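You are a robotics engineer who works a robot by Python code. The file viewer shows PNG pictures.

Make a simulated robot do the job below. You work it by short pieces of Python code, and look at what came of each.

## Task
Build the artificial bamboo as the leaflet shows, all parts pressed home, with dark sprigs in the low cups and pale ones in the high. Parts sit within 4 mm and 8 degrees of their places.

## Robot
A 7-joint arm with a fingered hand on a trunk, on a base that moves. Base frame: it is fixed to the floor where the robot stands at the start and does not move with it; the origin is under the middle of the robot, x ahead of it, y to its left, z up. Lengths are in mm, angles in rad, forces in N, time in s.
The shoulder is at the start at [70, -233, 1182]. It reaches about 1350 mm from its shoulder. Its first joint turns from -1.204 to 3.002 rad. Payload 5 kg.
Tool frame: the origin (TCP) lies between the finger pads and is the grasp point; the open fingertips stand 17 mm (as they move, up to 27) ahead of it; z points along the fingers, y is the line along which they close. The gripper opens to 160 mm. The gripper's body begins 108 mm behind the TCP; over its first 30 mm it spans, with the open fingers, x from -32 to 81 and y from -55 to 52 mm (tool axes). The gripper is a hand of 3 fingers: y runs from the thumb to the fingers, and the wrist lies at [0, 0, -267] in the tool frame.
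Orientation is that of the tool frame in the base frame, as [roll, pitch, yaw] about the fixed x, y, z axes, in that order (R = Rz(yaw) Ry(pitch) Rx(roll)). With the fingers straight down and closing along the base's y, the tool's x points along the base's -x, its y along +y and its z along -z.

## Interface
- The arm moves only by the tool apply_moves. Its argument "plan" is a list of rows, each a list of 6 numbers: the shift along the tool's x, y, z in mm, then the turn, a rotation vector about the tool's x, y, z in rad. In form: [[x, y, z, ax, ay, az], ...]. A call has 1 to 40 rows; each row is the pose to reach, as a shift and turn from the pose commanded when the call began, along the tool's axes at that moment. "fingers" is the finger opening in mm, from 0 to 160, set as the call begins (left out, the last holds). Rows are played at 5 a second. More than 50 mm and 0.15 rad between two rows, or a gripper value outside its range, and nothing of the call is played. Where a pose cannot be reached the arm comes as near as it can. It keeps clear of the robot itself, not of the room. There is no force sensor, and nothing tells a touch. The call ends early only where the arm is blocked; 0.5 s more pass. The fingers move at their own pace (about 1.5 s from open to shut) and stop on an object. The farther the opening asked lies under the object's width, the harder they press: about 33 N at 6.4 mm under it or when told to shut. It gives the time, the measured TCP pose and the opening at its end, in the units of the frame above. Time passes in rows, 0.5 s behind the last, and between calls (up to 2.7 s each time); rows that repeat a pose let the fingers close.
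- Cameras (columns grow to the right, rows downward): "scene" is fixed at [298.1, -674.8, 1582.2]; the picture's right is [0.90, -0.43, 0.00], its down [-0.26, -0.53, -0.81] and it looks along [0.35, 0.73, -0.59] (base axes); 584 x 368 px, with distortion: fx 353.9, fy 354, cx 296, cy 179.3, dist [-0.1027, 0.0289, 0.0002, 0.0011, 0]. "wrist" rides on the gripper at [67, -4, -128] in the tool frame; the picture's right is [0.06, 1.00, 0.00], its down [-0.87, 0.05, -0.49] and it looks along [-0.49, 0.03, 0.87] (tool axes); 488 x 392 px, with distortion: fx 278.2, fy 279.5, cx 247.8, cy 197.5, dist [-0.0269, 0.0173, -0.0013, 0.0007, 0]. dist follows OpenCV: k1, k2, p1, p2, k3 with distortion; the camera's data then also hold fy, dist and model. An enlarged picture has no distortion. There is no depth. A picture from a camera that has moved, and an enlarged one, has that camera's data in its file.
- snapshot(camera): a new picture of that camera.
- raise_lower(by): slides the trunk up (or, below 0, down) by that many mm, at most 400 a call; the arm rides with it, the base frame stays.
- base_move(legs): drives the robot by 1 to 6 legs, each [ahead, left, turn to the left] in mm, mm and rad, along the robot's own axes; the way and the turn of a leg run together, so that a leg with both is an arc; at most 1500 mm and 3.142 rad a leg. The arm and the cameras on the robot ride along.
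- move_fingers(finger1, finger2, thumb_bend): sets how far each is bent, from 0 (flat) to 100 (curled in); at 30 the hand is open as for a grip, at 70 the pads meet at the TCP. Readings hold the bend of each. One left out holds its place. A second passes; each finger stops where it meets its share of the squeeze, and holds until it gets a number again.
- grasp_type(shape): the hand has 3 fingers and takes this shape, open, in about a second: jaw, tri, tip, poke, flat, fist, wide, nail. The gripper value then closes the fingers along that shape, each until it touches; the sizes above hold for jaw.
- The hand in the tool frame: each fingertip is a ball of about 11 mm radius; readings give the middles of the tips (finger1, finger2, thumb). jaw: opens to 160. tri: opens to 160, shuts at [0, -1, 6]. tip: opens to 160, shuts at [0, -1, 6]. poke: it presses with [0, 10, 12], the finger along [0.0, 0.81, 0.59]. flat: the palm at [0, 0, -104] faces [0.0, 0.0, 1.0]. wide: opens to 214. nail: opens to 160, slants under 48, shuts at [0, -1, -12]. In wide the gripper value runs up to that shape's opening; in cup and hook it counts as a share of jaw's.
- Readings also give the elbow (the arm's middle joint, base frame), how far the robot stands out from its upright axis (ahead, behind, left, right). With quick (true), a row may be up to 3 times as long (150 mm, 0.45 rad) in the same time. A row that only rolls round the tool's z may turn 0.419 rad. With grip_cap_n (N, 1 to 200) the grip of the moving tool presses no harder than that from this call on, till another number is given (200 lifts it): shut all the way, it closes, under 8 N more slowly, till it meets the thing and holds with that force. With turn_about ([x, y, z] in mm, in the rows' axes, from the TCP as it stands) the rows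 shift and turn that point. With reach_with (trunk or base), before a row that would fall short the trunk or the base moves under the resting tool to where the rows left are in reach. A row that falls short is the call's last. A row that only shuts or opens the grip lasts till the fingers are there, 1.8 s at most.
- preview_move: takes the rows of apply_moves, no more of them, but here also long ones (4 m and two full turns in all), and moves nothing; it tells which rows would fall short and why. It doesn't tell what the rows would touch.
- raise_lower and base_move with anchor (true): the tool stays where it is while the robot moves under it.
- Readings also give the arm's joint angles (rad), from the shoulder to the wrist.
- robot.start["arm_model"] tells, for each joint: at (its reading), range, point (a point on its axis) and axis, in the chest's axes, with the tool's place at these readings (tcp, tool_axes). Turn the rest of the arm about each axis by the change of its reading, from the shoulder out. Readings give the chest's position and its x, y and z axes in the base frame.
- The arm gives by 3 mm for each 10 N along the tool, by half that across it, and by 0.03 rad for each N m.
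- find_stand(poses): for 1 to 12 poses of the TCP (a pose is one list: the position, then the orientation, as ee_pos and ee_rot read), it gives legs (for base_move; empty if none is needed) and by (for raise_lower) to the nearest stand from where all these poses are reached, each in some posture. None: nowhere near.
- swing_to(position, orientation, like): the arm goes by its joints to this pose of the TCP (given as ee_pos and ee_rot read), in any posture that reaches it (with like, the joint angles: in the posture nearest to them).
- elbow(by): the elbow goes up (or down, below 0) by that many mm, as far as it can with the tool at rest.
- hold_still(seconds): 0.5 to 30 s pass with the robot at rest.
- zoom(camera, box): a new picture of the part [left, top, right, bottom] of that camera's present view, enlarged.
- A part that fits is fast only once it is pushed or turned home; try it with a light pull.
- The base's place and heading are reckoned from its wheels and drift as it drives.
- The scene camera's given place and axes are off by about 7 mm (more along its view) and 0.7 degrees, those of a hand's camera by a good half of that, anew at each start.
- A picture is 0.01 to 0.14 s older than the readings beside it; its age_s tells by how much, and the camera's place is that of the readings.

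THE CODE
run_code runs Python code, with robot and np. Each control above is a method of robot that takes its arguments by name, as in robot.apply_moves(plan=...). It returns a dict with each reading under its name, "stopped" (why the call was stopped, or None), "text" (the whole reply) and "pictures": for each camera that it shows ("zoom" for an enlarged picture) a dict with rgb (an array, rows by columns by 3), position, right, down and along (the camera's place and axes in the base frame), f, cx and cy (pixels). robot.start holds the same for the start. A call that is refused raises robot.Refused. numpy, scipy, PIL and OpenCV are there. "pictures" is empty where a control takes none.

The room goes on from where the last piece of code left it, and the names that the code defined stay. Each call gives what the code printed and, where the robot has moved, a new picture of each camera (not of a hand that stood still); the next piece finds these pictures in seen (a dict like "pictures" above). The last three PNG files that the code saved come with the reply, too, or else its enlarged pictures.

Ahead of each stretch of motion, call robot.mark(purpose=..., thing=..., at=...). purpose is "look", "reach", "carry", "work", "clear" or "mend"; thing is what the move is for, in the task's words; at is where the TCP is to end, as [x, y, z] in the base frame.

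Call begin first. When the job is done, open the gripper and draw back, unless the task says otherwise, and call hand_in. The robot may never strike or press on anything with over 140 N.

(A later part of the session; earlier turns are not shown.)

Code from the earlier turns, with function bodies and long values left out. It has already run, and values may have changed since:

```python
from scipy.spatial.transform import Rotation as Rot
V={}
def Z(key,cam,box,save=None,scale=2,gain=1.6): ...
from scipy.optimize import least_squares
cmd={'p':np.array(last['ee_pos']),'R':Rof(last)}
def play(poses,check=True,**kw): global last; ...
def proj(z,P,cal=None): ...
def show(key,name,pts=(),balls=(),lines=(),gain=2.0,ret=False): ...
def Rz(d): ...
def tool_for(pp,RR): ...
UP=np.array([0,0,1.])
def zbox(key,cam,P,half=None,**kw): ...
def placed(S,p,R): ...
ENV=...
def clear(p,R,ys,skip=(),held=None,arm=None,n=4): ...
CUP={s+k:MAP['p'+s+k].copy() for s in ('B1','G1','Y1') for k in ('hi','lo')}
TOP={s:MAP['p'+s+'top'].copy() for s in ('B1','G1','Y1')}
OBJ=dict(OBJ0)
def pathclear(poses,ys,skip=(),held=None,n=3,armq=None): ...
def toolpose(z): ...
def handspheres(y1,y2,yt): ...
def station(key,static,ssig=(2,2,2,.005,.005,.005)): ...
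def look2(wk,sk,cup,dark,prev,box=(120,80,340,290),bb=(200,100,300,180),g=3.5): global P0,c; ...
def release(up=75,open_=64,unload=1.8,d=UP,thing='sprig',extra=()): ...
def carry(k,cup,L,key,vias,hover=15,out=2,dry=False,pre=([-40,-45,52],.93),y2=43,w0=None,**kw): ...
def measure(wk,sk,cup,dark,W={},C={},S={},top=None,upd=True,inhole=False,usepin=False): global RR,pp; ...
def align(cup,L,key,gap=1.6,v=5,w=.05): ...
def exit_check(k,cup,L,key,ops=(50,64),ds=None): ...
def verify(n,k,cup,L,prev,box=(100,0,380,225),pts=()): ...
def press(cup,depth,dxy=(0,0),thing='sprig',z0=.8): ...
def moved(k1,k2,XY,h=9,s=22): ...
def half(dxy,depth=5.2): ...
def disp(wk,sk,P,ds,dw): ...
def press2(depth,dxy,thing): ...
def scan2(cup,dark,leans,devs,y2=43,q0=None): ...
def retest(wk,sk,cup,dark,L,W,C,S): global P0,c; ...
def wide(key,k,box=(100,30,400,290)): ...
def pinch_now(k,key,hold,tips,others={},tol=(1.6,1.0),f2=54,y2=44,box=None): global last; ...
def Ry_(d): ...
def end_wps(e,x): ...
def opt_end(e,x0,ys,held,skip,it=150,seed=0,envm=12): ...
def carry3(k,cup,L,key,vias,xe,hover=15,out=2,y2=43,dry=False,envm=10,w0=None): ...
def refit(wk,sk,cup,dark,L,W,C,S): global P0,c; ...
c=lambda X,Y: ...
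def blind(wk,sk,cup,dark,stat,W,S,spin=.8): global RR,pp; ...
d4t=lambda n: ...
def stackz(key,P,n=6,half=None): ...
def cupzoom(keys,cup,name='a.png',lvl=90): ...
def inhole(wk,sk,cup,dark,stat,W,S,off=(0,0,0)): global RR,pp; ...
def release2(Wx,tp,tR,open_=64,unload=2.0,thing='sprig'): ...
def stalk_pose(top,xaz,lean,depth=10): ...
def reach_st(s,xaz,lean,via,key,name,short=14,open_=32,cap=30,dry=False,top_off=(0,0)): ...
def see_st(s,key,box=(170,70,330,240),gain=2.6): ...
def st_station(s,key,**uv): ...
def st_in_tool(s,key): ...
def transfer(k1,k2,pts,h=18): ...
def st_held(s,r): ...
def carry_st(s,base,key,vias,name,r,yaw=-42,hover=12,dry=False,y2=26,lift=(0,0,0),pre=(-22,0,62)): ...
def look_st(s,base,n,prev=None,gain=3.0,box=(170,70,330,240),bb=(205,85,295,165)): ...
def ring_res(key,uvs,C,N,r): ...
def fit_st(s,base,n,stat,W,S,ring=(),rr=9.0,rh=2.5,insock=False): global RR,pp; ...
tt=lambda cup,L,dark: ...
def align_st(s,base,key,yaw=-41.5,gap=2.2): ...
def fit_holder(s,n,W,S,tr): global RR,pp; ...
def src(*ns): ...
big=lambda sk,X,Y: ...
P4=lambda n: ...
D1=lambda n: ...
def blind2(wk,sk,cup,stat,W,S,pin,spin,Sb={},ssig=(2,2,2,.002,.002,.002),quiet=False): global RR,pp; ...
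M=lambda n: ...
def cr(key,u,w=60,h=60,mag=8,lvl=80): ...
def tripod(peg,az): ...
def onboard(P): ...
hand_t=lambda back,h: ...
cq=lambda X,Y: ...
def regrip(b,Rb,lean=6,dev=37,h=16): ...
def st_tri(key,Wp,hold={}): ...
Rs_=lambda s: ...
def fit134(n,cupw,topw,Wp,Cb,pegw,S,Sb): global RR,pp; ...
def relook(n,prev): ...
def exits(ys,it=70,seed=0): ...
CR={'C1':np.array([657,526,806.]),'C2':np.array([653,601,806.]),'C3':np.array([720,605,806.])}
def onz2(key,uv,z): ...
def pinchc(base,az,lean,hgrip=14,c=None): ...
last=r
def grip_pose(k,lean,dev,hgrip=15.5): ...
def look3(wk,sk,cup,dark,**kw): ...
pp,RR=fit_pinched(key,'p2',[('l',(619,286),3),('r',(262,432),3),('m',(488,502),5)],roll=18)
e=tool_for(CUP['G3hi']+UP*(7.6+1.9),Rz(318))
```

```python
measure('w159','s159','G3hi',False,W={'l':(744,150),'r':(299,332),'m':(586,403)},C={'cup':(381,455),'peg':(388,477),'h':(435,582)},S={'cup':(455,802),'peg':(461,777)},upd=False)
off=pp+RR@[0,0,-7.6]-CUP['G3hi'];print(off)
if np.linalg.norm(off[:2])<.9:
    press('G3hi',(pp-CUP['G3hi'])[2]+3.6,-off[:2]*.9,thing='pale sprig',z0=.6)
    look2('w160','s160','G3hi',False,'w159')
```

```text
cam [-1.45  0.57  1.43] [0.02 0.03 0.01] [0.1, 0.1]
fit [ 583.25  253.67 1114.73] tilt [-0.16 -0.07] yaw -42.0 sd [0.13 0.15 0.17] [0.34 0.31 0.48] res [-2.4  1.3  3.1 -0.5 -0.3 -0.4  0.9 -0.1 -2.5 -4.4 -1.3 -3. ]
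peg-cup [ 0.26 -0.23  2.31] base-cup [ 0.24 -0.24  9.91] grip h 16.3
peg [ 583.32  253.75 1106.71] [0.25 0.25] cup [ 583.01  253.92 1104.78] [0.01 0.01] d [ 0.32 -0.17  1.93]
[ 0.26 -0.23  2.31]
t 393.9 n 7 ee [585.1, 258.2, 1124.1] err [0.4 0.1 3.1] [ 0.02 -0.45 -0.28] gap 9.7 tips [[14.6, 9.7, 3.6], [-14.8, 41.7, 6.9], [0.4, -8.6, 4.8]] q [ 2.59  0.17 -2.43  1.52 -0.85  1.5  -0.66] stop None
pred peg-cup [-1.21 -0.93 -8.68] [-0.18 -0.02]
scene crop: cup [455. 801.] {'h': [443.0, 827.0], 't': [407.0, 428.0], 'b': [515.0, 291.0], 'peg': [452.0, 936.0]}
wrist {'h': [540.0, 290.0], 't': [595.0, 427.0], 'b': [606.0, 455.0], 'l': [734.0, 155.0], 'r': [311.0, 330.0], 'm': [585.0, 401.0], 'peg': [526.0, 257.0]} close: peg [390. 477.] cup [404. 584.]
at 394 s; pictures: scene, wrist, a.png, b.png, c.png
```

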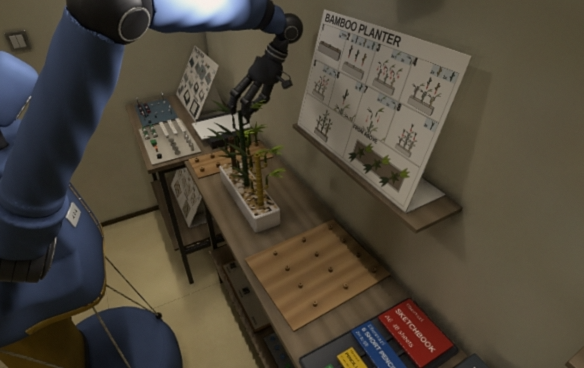

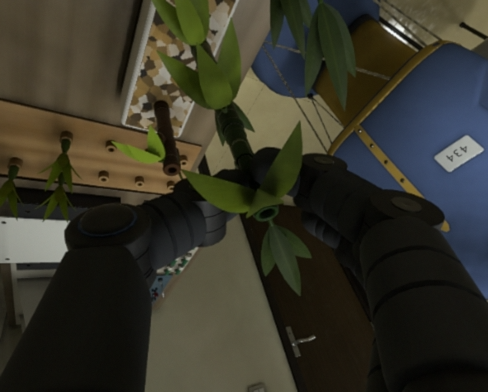

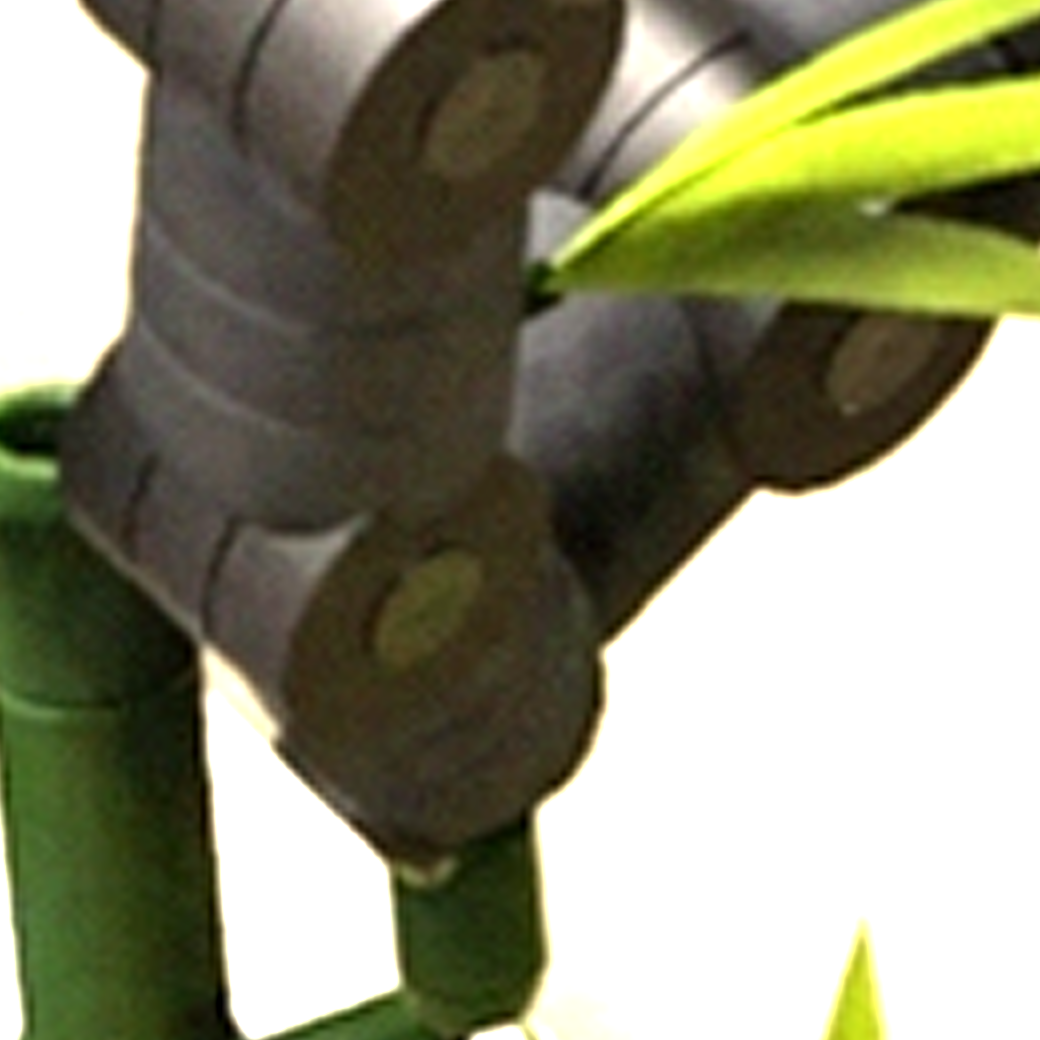

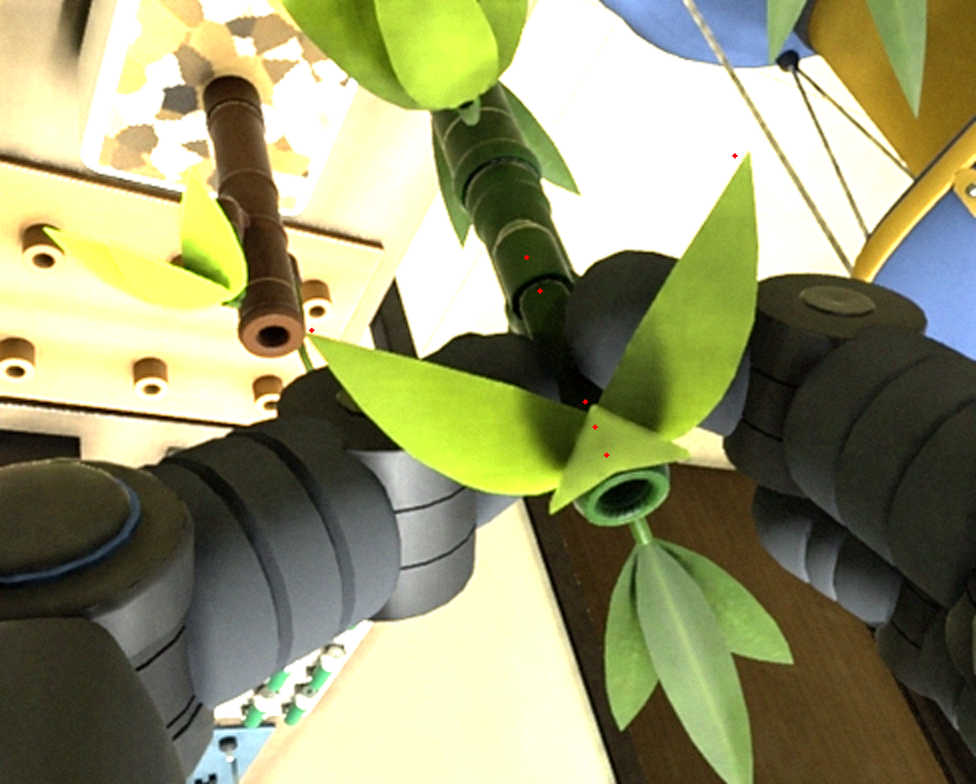

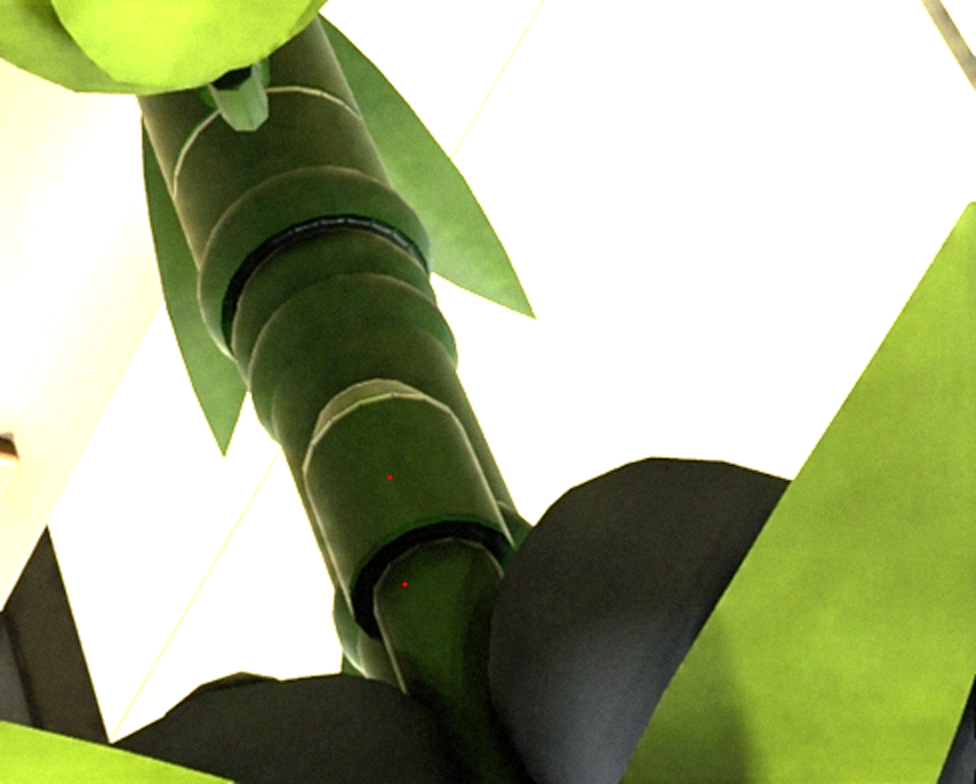

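```python
p0=cmd['p'].copy();R0=cmd['R']
play([(p0+UP*z,R0) for z in (-1.2,-1.2,1.0,2.8)])
look2('w161','s161','G3hi',False,'w160')
```

```text
t 395.1 n 4 ee [585.3, 258.3, 1124.6] err [0.6 0.2 0.8] [ 0.02 -0.45 -0.28] gap 9.8 tips [[15.3, 11.2, 4.9], [-14.8, 41.7, 6.9], [0.4, -8.6, 4.8]] q [ 2.59  0.17 -2.44  1.52 -0.85  1.5  -0.66] stop None
pred peg-cup [-1.05 -0.87 -8.18] [-0.16  0.  ]
scene crop: cup [455. 801.] {'h': [444.0, 819.0], 't': [409.0, 420.0], 'b': [517.0, 282.0], 'peg': [454.0, 928.0]}
wrist {'h': [540.0, 290.0], 't': [595.0, 427.0], 'b': [606.0, 455.0], 'l': [734.0, 155.0], 'r': [311.0, 330.0], 'm': [585.0, 401.0], 'peg': [526.0, 257.0]} close: peg [390. 477.] cup [405. 578.]
at 395 s; pictures: scene, wrist, a.png, b.png, c.png
```

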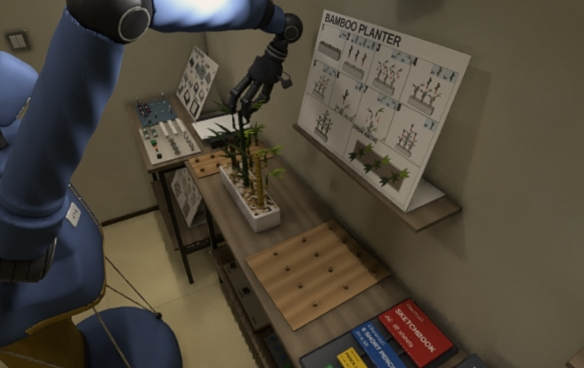

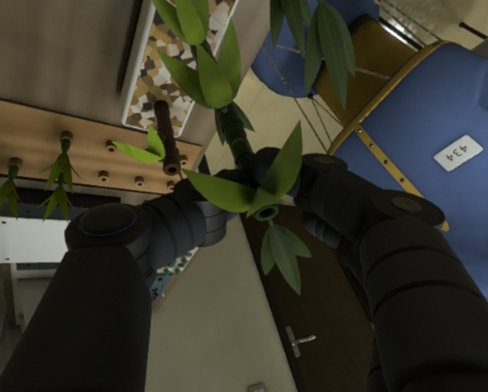

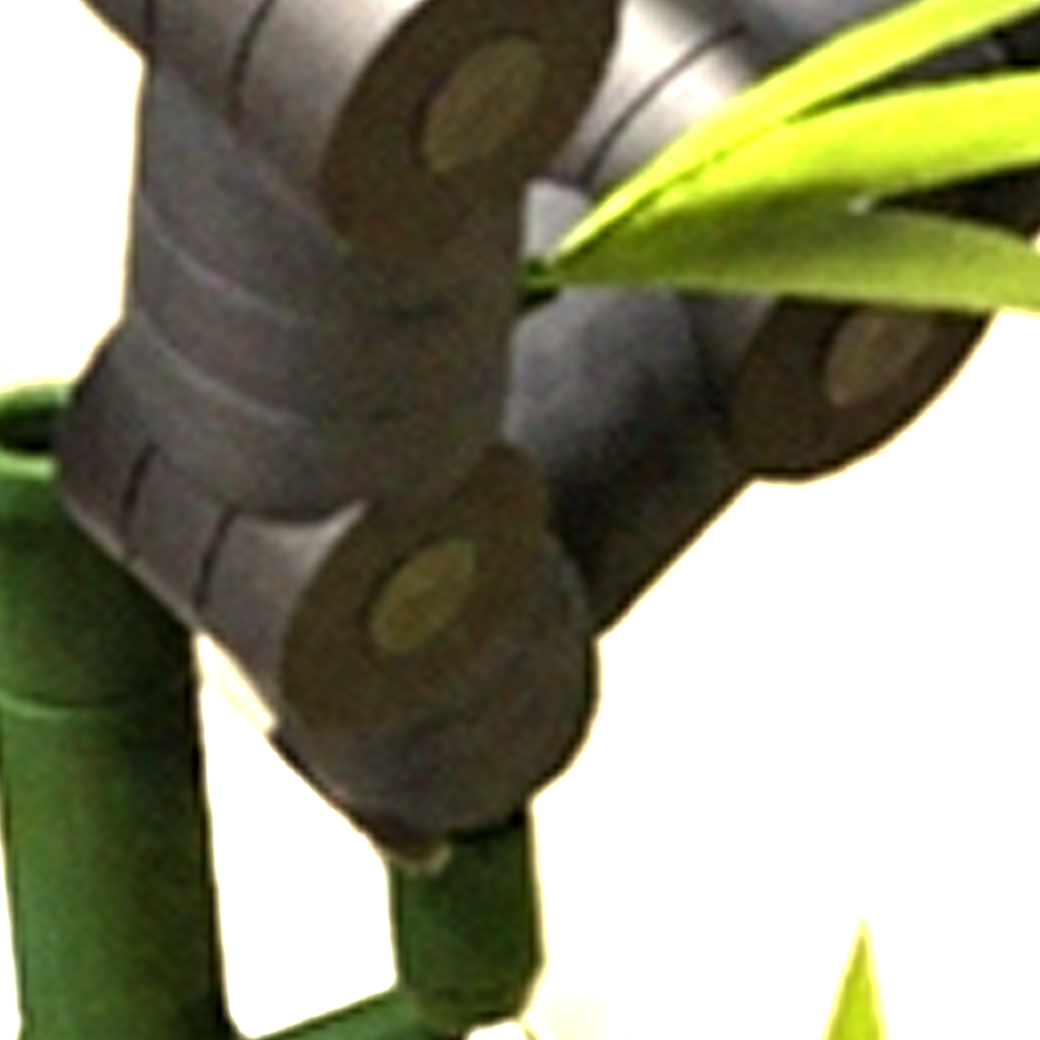

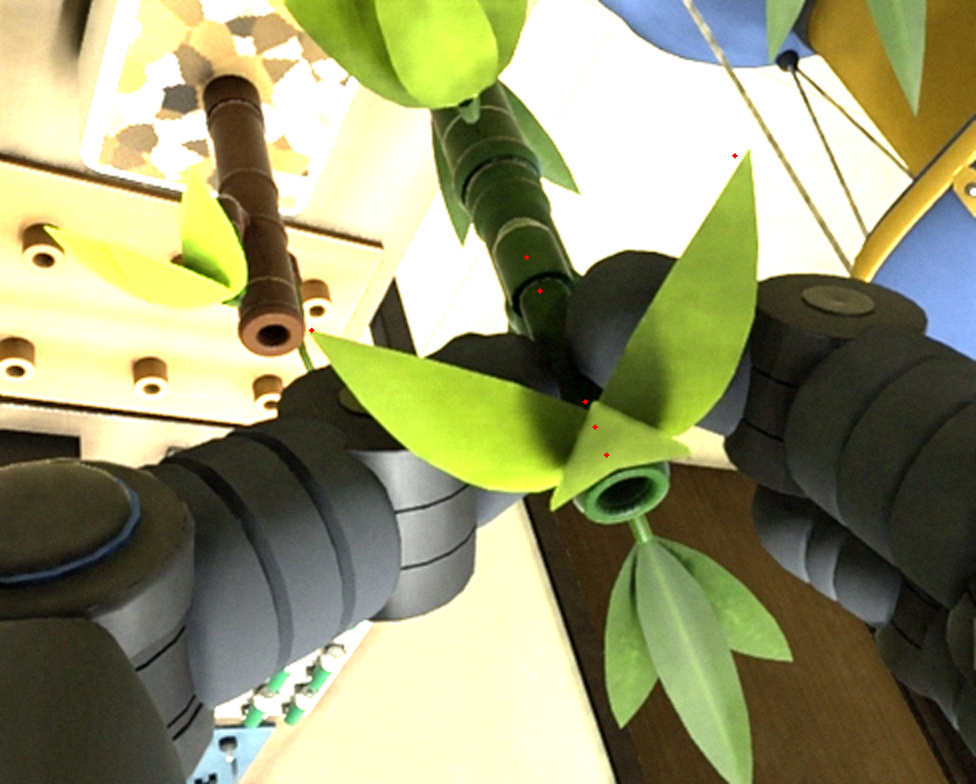

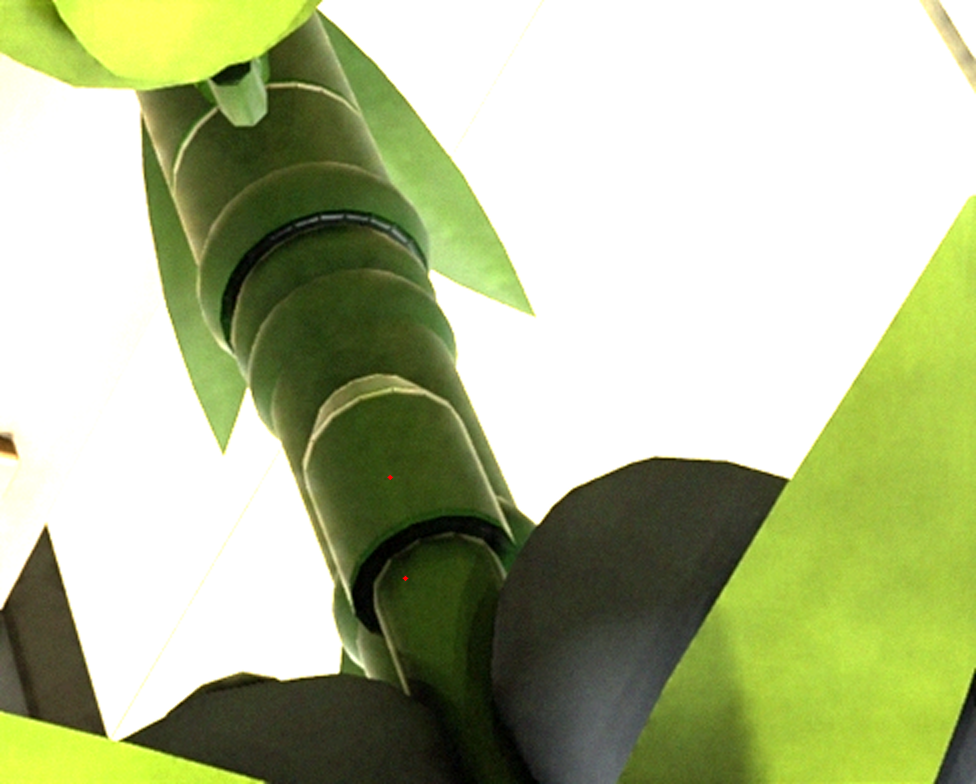

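```python
station('w161',[('w161b',CUP['G3hi'],(436,583),3),('w161',TOP['G3'],(629,493),3),('w161',TOP['B1'],(272,334),1.5)],ssig=(2,2,2,.002,.002,.002))
Z('w161k','wrist',[0,120,130,224])
exit_check('p2','G3hi',318,'w161')
zbox('s161k','scene',np.array([680,570,830.]),half=30)
show('s161k','a.png',gain=3,pts=list(CR.values()))
show('w161k','b.png',gain=2.4,pts=list(CR.values()))
print([k for k in V if k.startswith(('w140','w141','w62','s62','s_cr','s0','sc'))])
```

```text
cam [-0.62  2.1  -0.29] [0.02 0.09 0.07] [-0.4, -0.3, -0.2, 0.7, 1.2, 0.3]
50 [0. 0. 1.] [(7.6, 'f2', 'G3'), (19.1, 'th', 'p2'), (20.9, 'f1', 'G3')]
50 [ 0.11 -0.1   1.  ] [(7.6, 'f2', 'G3'), (16.5, 'th', 'p2'), (20.1, 'f1', 'p2')]
50 [-0.11  0.1   1.  ] [(7.6, 'f2', 'G3'), (20.9, 'f1', 'G3'), (21.1, 'f1', 'p2')]
64 [0. 0. 1.] [(14.5, 'f2', 'G3'), (23.7, 'th', 'p2'), (25.7, 'f1', 'G3')]
64 [ 0.11 -0.1   1.  ] [(14.5, 'f2', 'G3'), (21.3, 'th', 'p2'), (25.7, 'f1', 'G3')]
64 [-0.11  0.1   1.  ] [(14.5, 'f2', 'G3'), (25.7, 'f1', 'G3'), (26.3, 'th', 'p2')]
['s62', 'w62', 'w62c', 'w62d', 'w140', 'w140w', 'w140c', 'w141', 'w141c']
at 395 s; pictures: a.png, b.png
```

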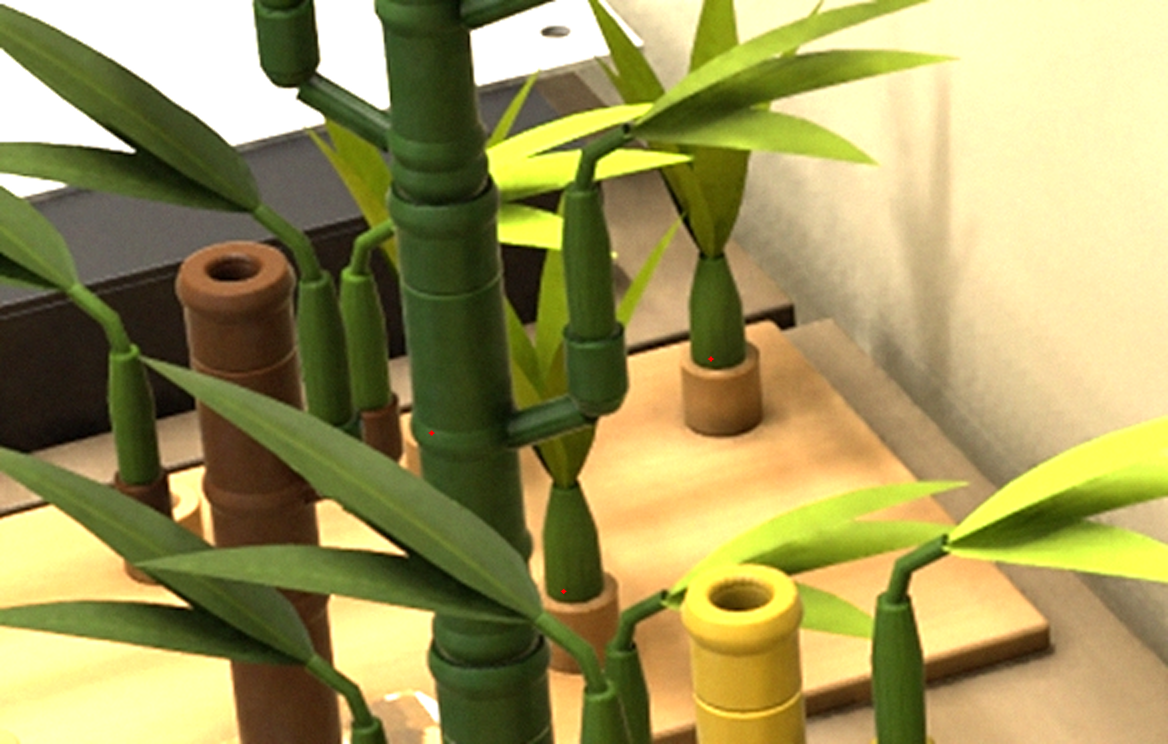

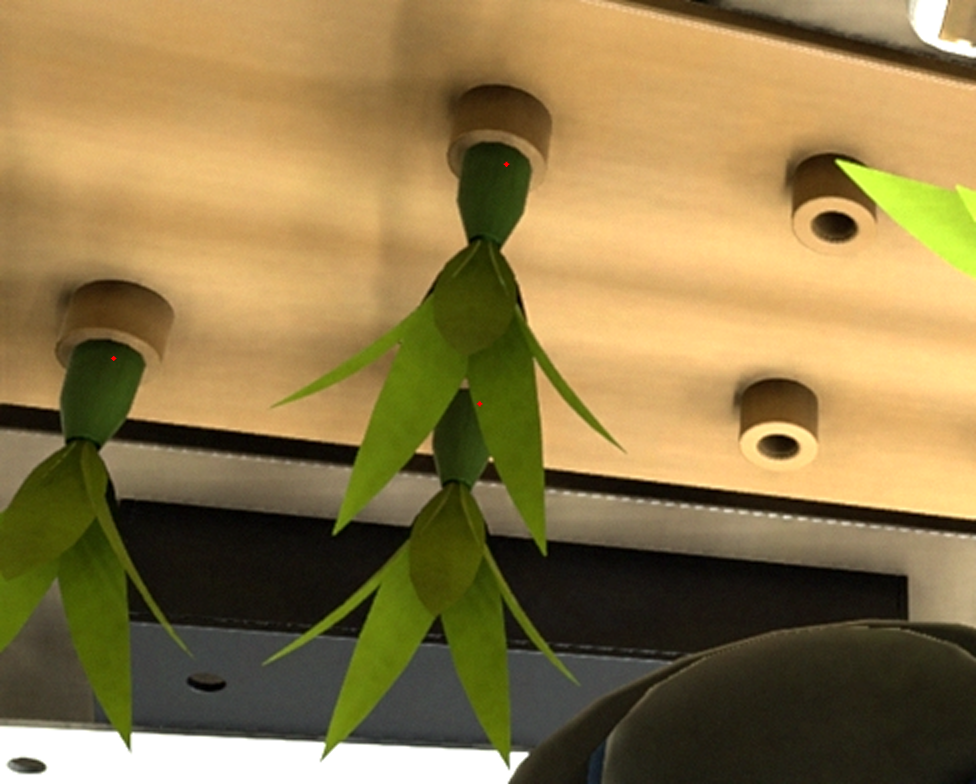

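```python
tp,tR=toolpose('w161')
print([x for x in pathclear([(tp+UP*s,tR) for s in range(0,75,10)],(43,43,-44),n=40,armq=np.array(last['joint angles'])) if x[2] in ENV][:3])
release(up=70,open_=64,unload=-.8,thing='pale sprig')
verify(162,'p2','G3hi',318,'s148')
```

```text
[(51.4, 'palm', 'wall'), (51.5, 'arm', 'wall'), (56.2, 'cam', 'leaflet')]
t 395.7 n 1 ee [583.4, 258.1, 1126.1] err [-1.3 -0.   3.1] [ 0.02 -0.45 -0.28] gap 11.4 tips [[15.1, 9.0, 4.0], [-14.8, 41.7, 6.9], [-0.2, -12.6, 3.5]] q [ 2.59  0.17 -2.43  1.52 -0.85  1.5  -0.65] stop None
t 398.1 n 6 ee [583.5, 258.8, 1193.9] err [-1.2  0.7  0.9] [ 0.09 -0.47 -0.18] gap 63.1 tips [[15.2, 42.3, 6.4], [-15.0, 43.4, 7.5], [0.1, -43.9, 4.4]] q [ 2.67  0.1  -2.53  1.44 -0.8   1.66 -0.68] stop None
at 398 s; pictures: scene, wrist, a.png, b.png
```

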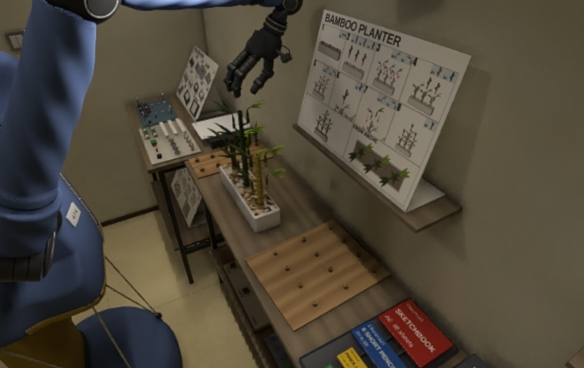

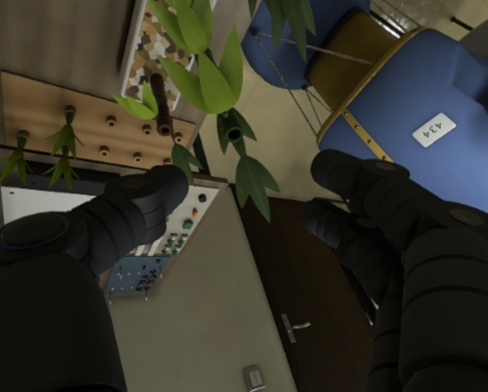

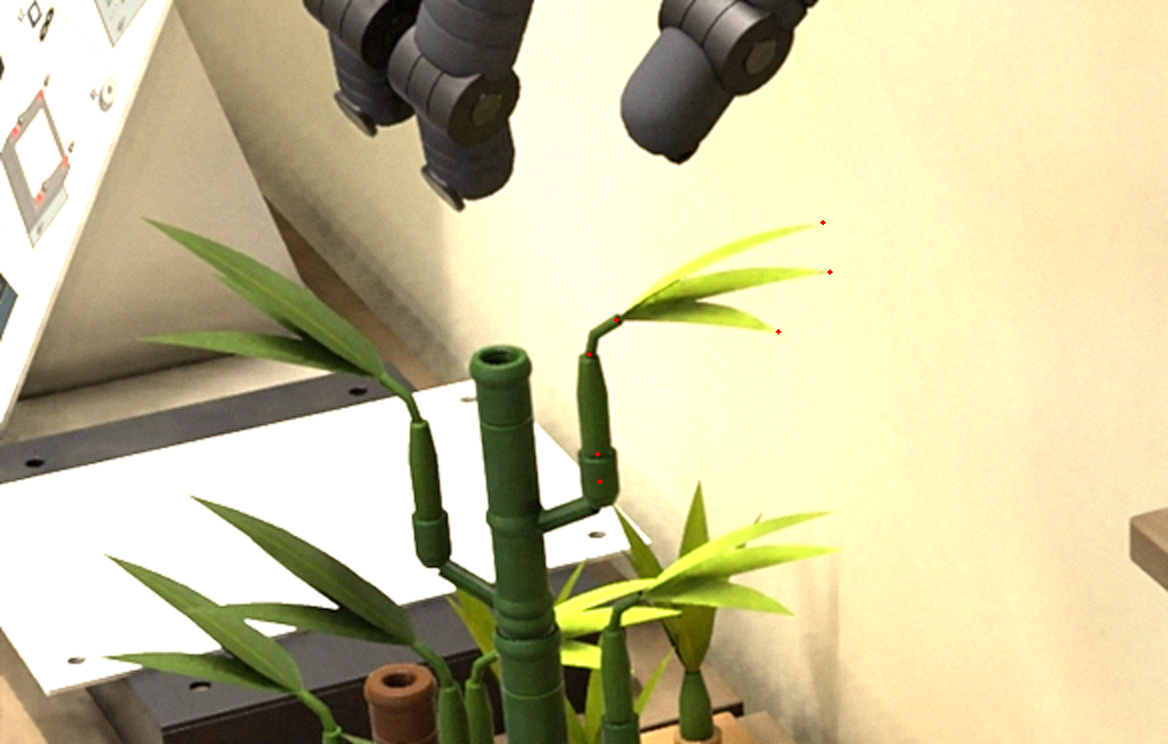

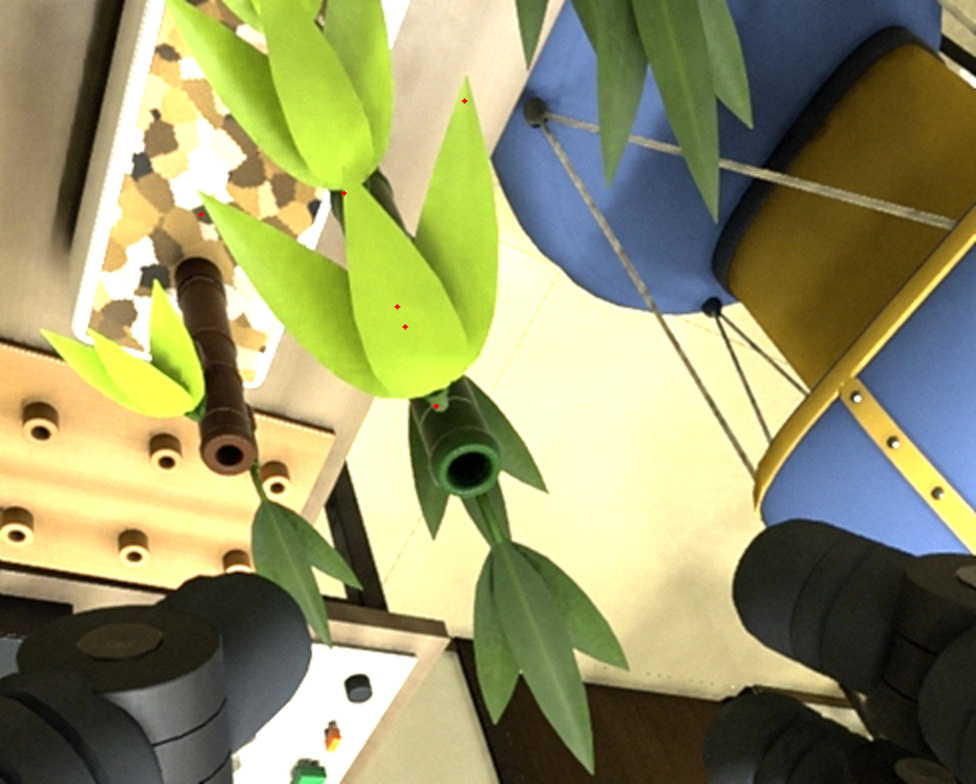

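```python
Z('lf1','scene',[296,85,446,200]);show('lf1','a.png',gain=1.5)
show('w140c','b.png',gain=2.4,pts=list(CR.values()))
show('w141c','c.png',gain=2.4,pts=list(CR.values()))
```

```text
at 398 s; pictures: a.png, b.png, c.png
```

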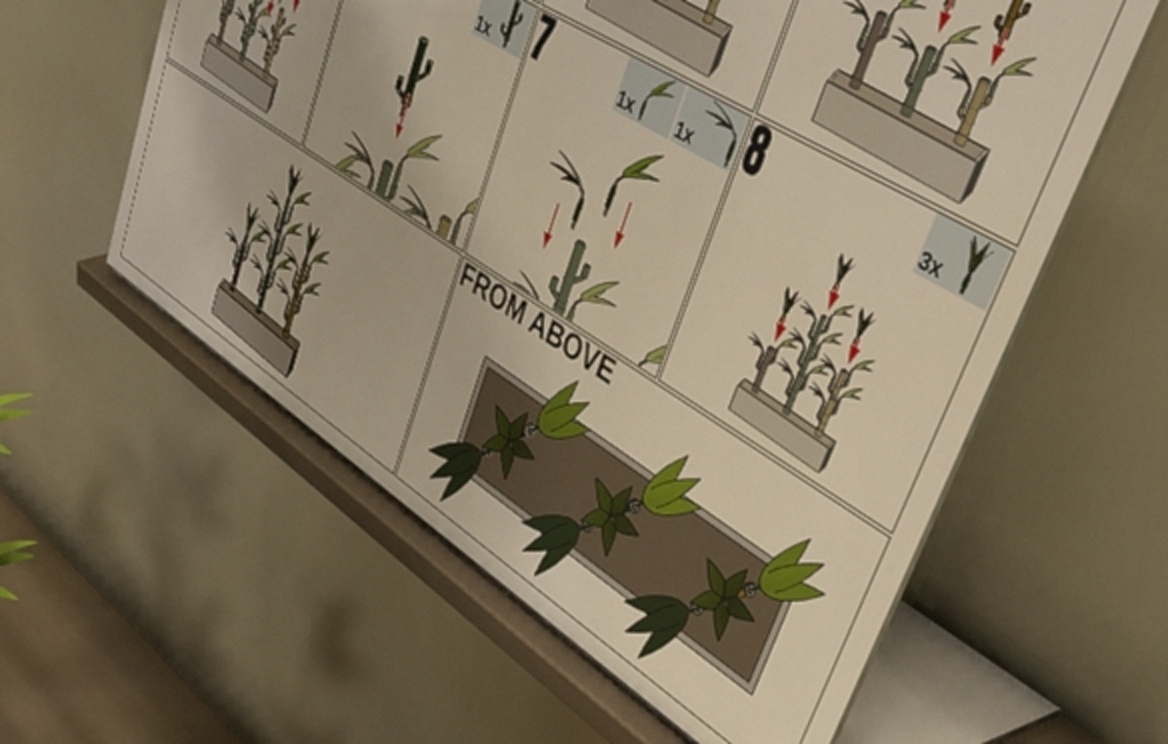

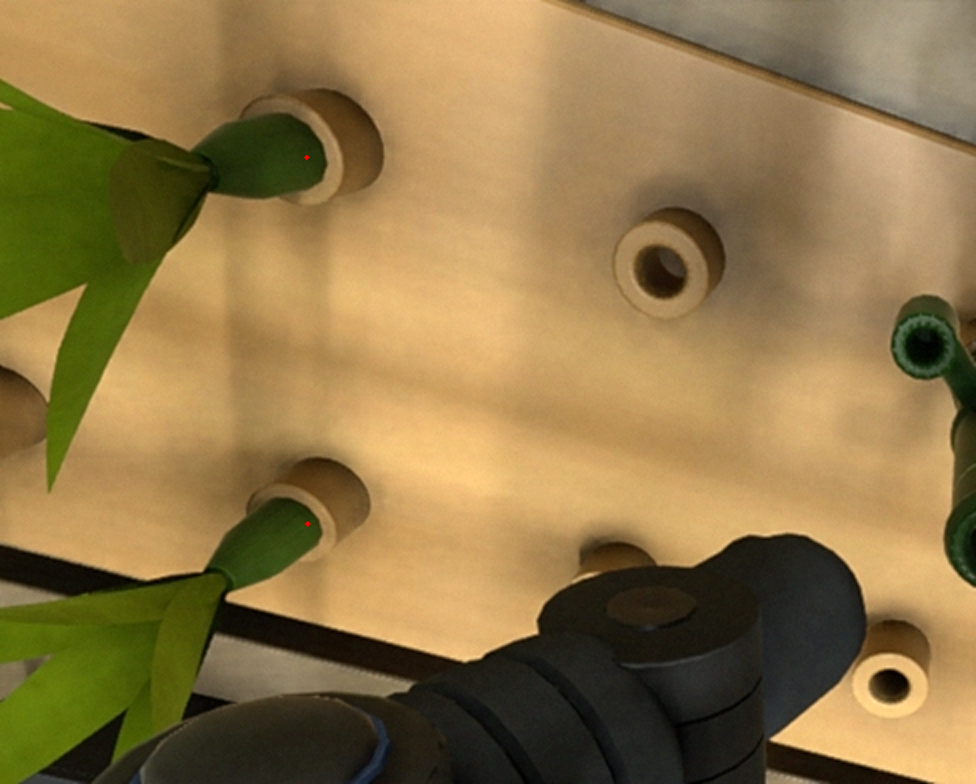

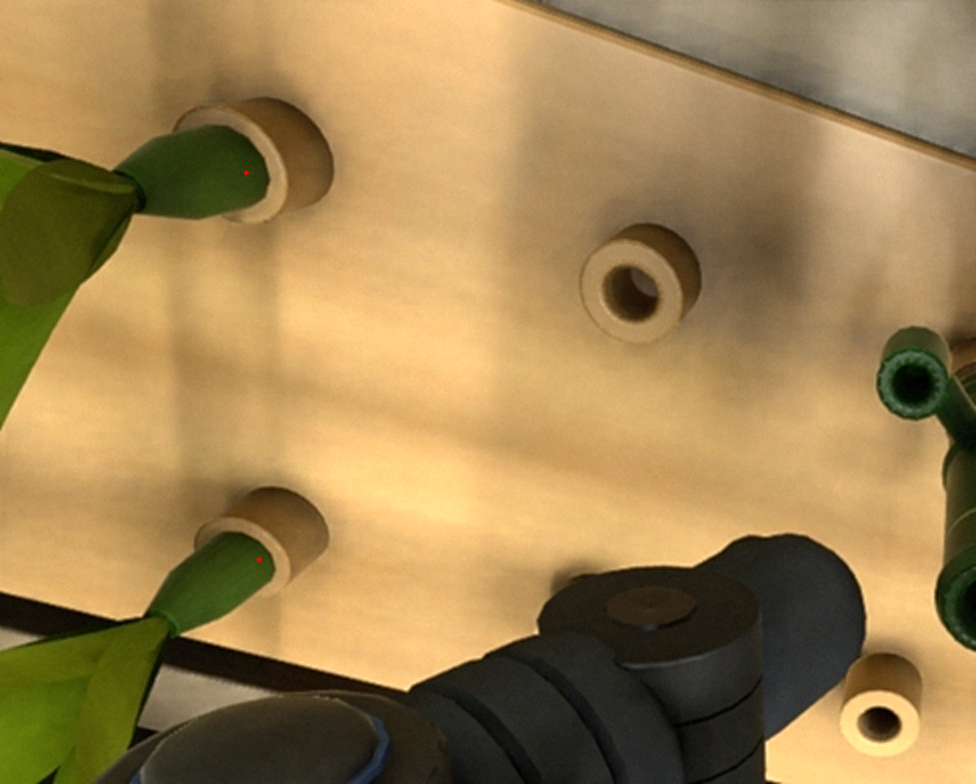

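```python
ob={'C1':[('w161k','h',(498,162)),('w161k','n',(484,243)),('s161k','h',(577,593)),('s161k','n',(565,486)),('w140c','h',(291,151)),('w140c','n',(203,172)),
   ('w161k',0,(468,353)),('w161k',1,(272,407)),('w161k',2,(334,535)),('w161k',3,(546,557)),('w161k',4,(626,451)),('s161k',1,(686,213))],
 'C2':[('w161k','n',(456,486)),('w140c','h',(293,521)),('w140c','n',(220,581)),('w161k',0,(436,615)),('w161k',1,(263,665)),('w161k',2,(323,760)),('w161k',3,(509,767)),('w161k',4,(580,686)),('s161k',1,(538,70)),('s161k',4,(308,128))],
 'C3':[('w161k','h',(109,357)),('w161k','n',(83,443)),('s161k','h',(720,358)),('s161k','n',(709,256)),('w161k',0,(8,580)),('w161k',3,(130,750)),('w161k',4,(192,657)),('s161k',1,(823,3))]}
def cmod(hn,r,h):
    m={'h':np.zeros(3),'n':np.array([0,0,hn])}
    for i in range(5): m[i]=np.array([r*np.cos(i*.4*np.pi),r*np.sin(i*.4*np.pi),h])
    return m
def f(x):
    m=cmod(*x[:3]);e=[]
    for i,k in enumerate(ob):
        y=x[4+5*i:9+5*i];p=np.array([y[0],y[1],x[3]]);R=Rot.from_rotvec([y[3],y[4],0]).as_matrix()@Rz(y[2])
        for key,n,u in ob[k]: e+=list((proj(key,p+R@m[n])-u)/(3 if key[0]=='w' else 2))
        e+=[y[3]/.03,y[4]/.03]
    return np.array(e)
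x0=np.r_[24,28,86,806,np.concatenate([[*CR[k][:2],-87,0,0] for k in ob])]
s=least_squares(f,x0,loss='soft_l1');print(s.x[:4]);print(s.x[4:].reshape(3,5).round(3));print(s.fun.round(1))
# straighten the top view
Z('lf2','scene',[345,135,415,195]);z=V['lf2']
show('lf2','a.png',gain=2)
```

```text
[ 26.28  28.93  87.8  805.78]
[[659.46 525.73 -87.87  -0.    -0.01]
 [655.84 602.   -87.05   0.01  -0.01]
 [721.12 604.72 -87.81   0.    -0.  ]]
[-1.8 -1.  -0.8 -0.4 -1.2 -1.6 -0.5 -1.2  0.5 -0.4  0.4 -0.1 -0.7  0.6  0.1 -0.4  0.3 -2.  -0.9 -2.4 -0.1 -0.3 -3.4  0.1 -0.1 -0.3 -0.8 -0.3  0.1  0.6  0.4
 -0.5 -0.5 -0.6  0.1 -0.7 -0.2 -0.2  0.6  0.   0.5 -1.1  0.7 -4.1 -5.7 -3.   0.2 -0.3 -0.7 -0.6 -0.6 -0.2 -2.2  0.4 -0.5 -0.  -0.1 -0.7 -0.8 -0.4  0.9  0.1
 -0.  -3.3  0.1 -0. ]
at 398 s; pictures: a.png
```

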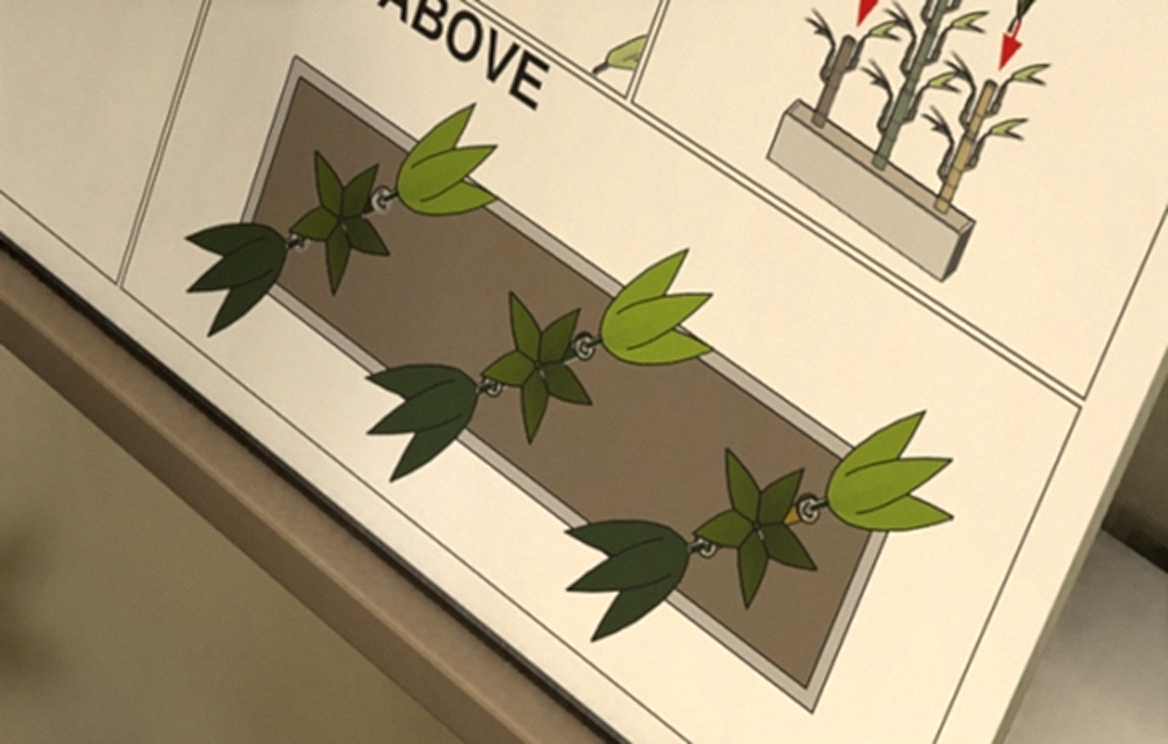

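```python
CM=cmod(26.3,28.9,87.8);CM['peg']=np.array([0,0,-12.])
for i,k in enumerate(ob): CR[k]=np.array([*s.x[4+5*i:6+5*i],805.8])
def crownspheres():
    S=[np.array([[0,0,3,5.2],[0,0,7,5.5],[0,0,11,5.7],[0,0,15,5.2],[0,0,19,4.5],[0,0,23,3.6]])]
    for a in np.radians(np.arange(5)*72):
        t=np.linspace(.08,1,12)[:,None];r=1+28*(.55*t+.45*t**2.2)
        S.append(np.hstack([r*np.cos(a),r*np.sin(a),26+62*t,.7+5.3*np.sin(np.pi*t**.9)]))
    return np.vstack(S)
for k in CR: OBJ[k]=placed(crownspheres(),CR[k],Rz(-87.5));OBJ['h_'+k]=np.array([[*CR[k][:2],z,8.3] for z in (792,797.5)])
show('w161k','a.png',gain=2.4,balls=[(x[:3],x[3]) for x in OBJ['C1']])
show('s161k','b.png',gain=2.8,balls=[(x[:3],x[3]) for x in OBJ['C3']])
UC=np.array([15,24.5,0.]);UC/=np.linalg.norm(UC);CPC=np.array([8.0,1.2,4.3])
def pinchc(base,az,lean,hgrip=12.5):
    w=np.cross([0,0,-1.],UC);w/=np.linalg.norm(w);w*=np.sign(w[0]);up=np.array([0,0,-1.])
    a=np.radians(lean);s_=up*np.cos(a)-w*np.sin(a);w2=w*np.cos(a)+up*np.sin(a)
    R=np.column_stack([UC,w2,s_]).T
    if np.linalg.det(R)<0: R=np.column_stack([-UC,w2,s_]).T
    R=Rz(az-np.degrees(np.arctan2(-R[1,2],-R[0,2])))@R
    return np.array(base)+UP*hgrip-R@CPC,R
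print({k:(OBJ[k][:,:3].mean(0).round()) for k in OBJ if k[0] in 'dp'})
CS=crownspheres()
for lean in (20,30,40,50):
    for y2 in (43,60,80):
        out=[]
        for az in range(120,192+1,12):
            p,R=pinchc(np.zeros(3),az,lean);H=handspheres(13.5,y2,-11);T=placed(CS[12:],np.zeros(3),Rz(-87.5))
            T=T[T[:,2]>33]
            b=min((float((np.linalg.norm(placed(S,p,R)[:,None,:3]-T[None,:,:3],axis=2)-S[:,3:]-T[None,:,3]).min()),h) for h,S in H.items())
            out.append(f'{az}:{b[0]:.0f}{b[1]}')
        print(lean,y2,out)
```

```text
{'p2': array([ 604.,  235., 1146.]), 'p3': array([ 603.,  234., 1070.]), 'd1': array([ 530.,  190., 1033.]), 'd2': array([ 524.,  306., 1123.]), 'd3': array([ 524.,  305., 1047.]), 'p4': array([611., 120., 978.]), 'p5': array([603., 234., 984.]), 'p6': array([597., 349., 998.]), 'd4': array([529., 190., 955.]), 'd5': array([524., 305., 961.]), 'd6': array([520., 422., 975.]), 'p1': array([ 610.,  120., 1056.])}
20 43 ['120:2f1', '132:1f1', '144:2f1', '156:4f1', '168:2f2', '180:1f2', '192:2f1']
20 60 ['120:2f1', '132:1f1', '144:2f1', '156:4f1', '168:4f2', '180:5f2', '192:2f1']
20 80 ['120:2f1', '132:1f1', '144:2f1', '156:4f1', '168:5th', '180:5f1', '192:2f1']
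30 43 ['120:5f1', '132:4f2', '144:0f2', '156:-2f2', '168:-0f2', '180:3f2', '192:5f1']
30 60 ['120:5f1', '132:5f2', '144:4f2', '156:2f2', '168:3f2', '180:5f1', '192:5f1']
30 80 ['120:5f1', '132:5f1', '144:6f2', '156:7f2', '168:7th', '180:5f1', '192:5f1']
40 43 ['120:1f2', '132:-2f2', '144:-1f2', '156:-0f2', '168:1f2', '180:3f2', '192:1f2']
40 60 ['120:4f2', '132:2f2', '144:2f2', '156:5f2', '168:7f2', '180:5f2', '192:4f2']
40 80 ['120:6f2', '132:7f2', '144:6f2', '156:8f2', '168:8f1', '180:8f2', '192:6f2']
50 43 ['120:1f2', '132:0f2', '144:-1f2', '156:1f2', '168:4f2', '180:1f2', '192:1f2']
50 60 ['120:4f2', '132:6f2', '144:5f2', '156:7f2', '168:7f2', '180:5f2', '192:4f2']
50 80 ['120:8f2', '132:8f1', '144:8f1', '156:8f1', '168:9f1', '180:9f2', '192:8f2']
at 398 s; pictures: a.png, b.png
```

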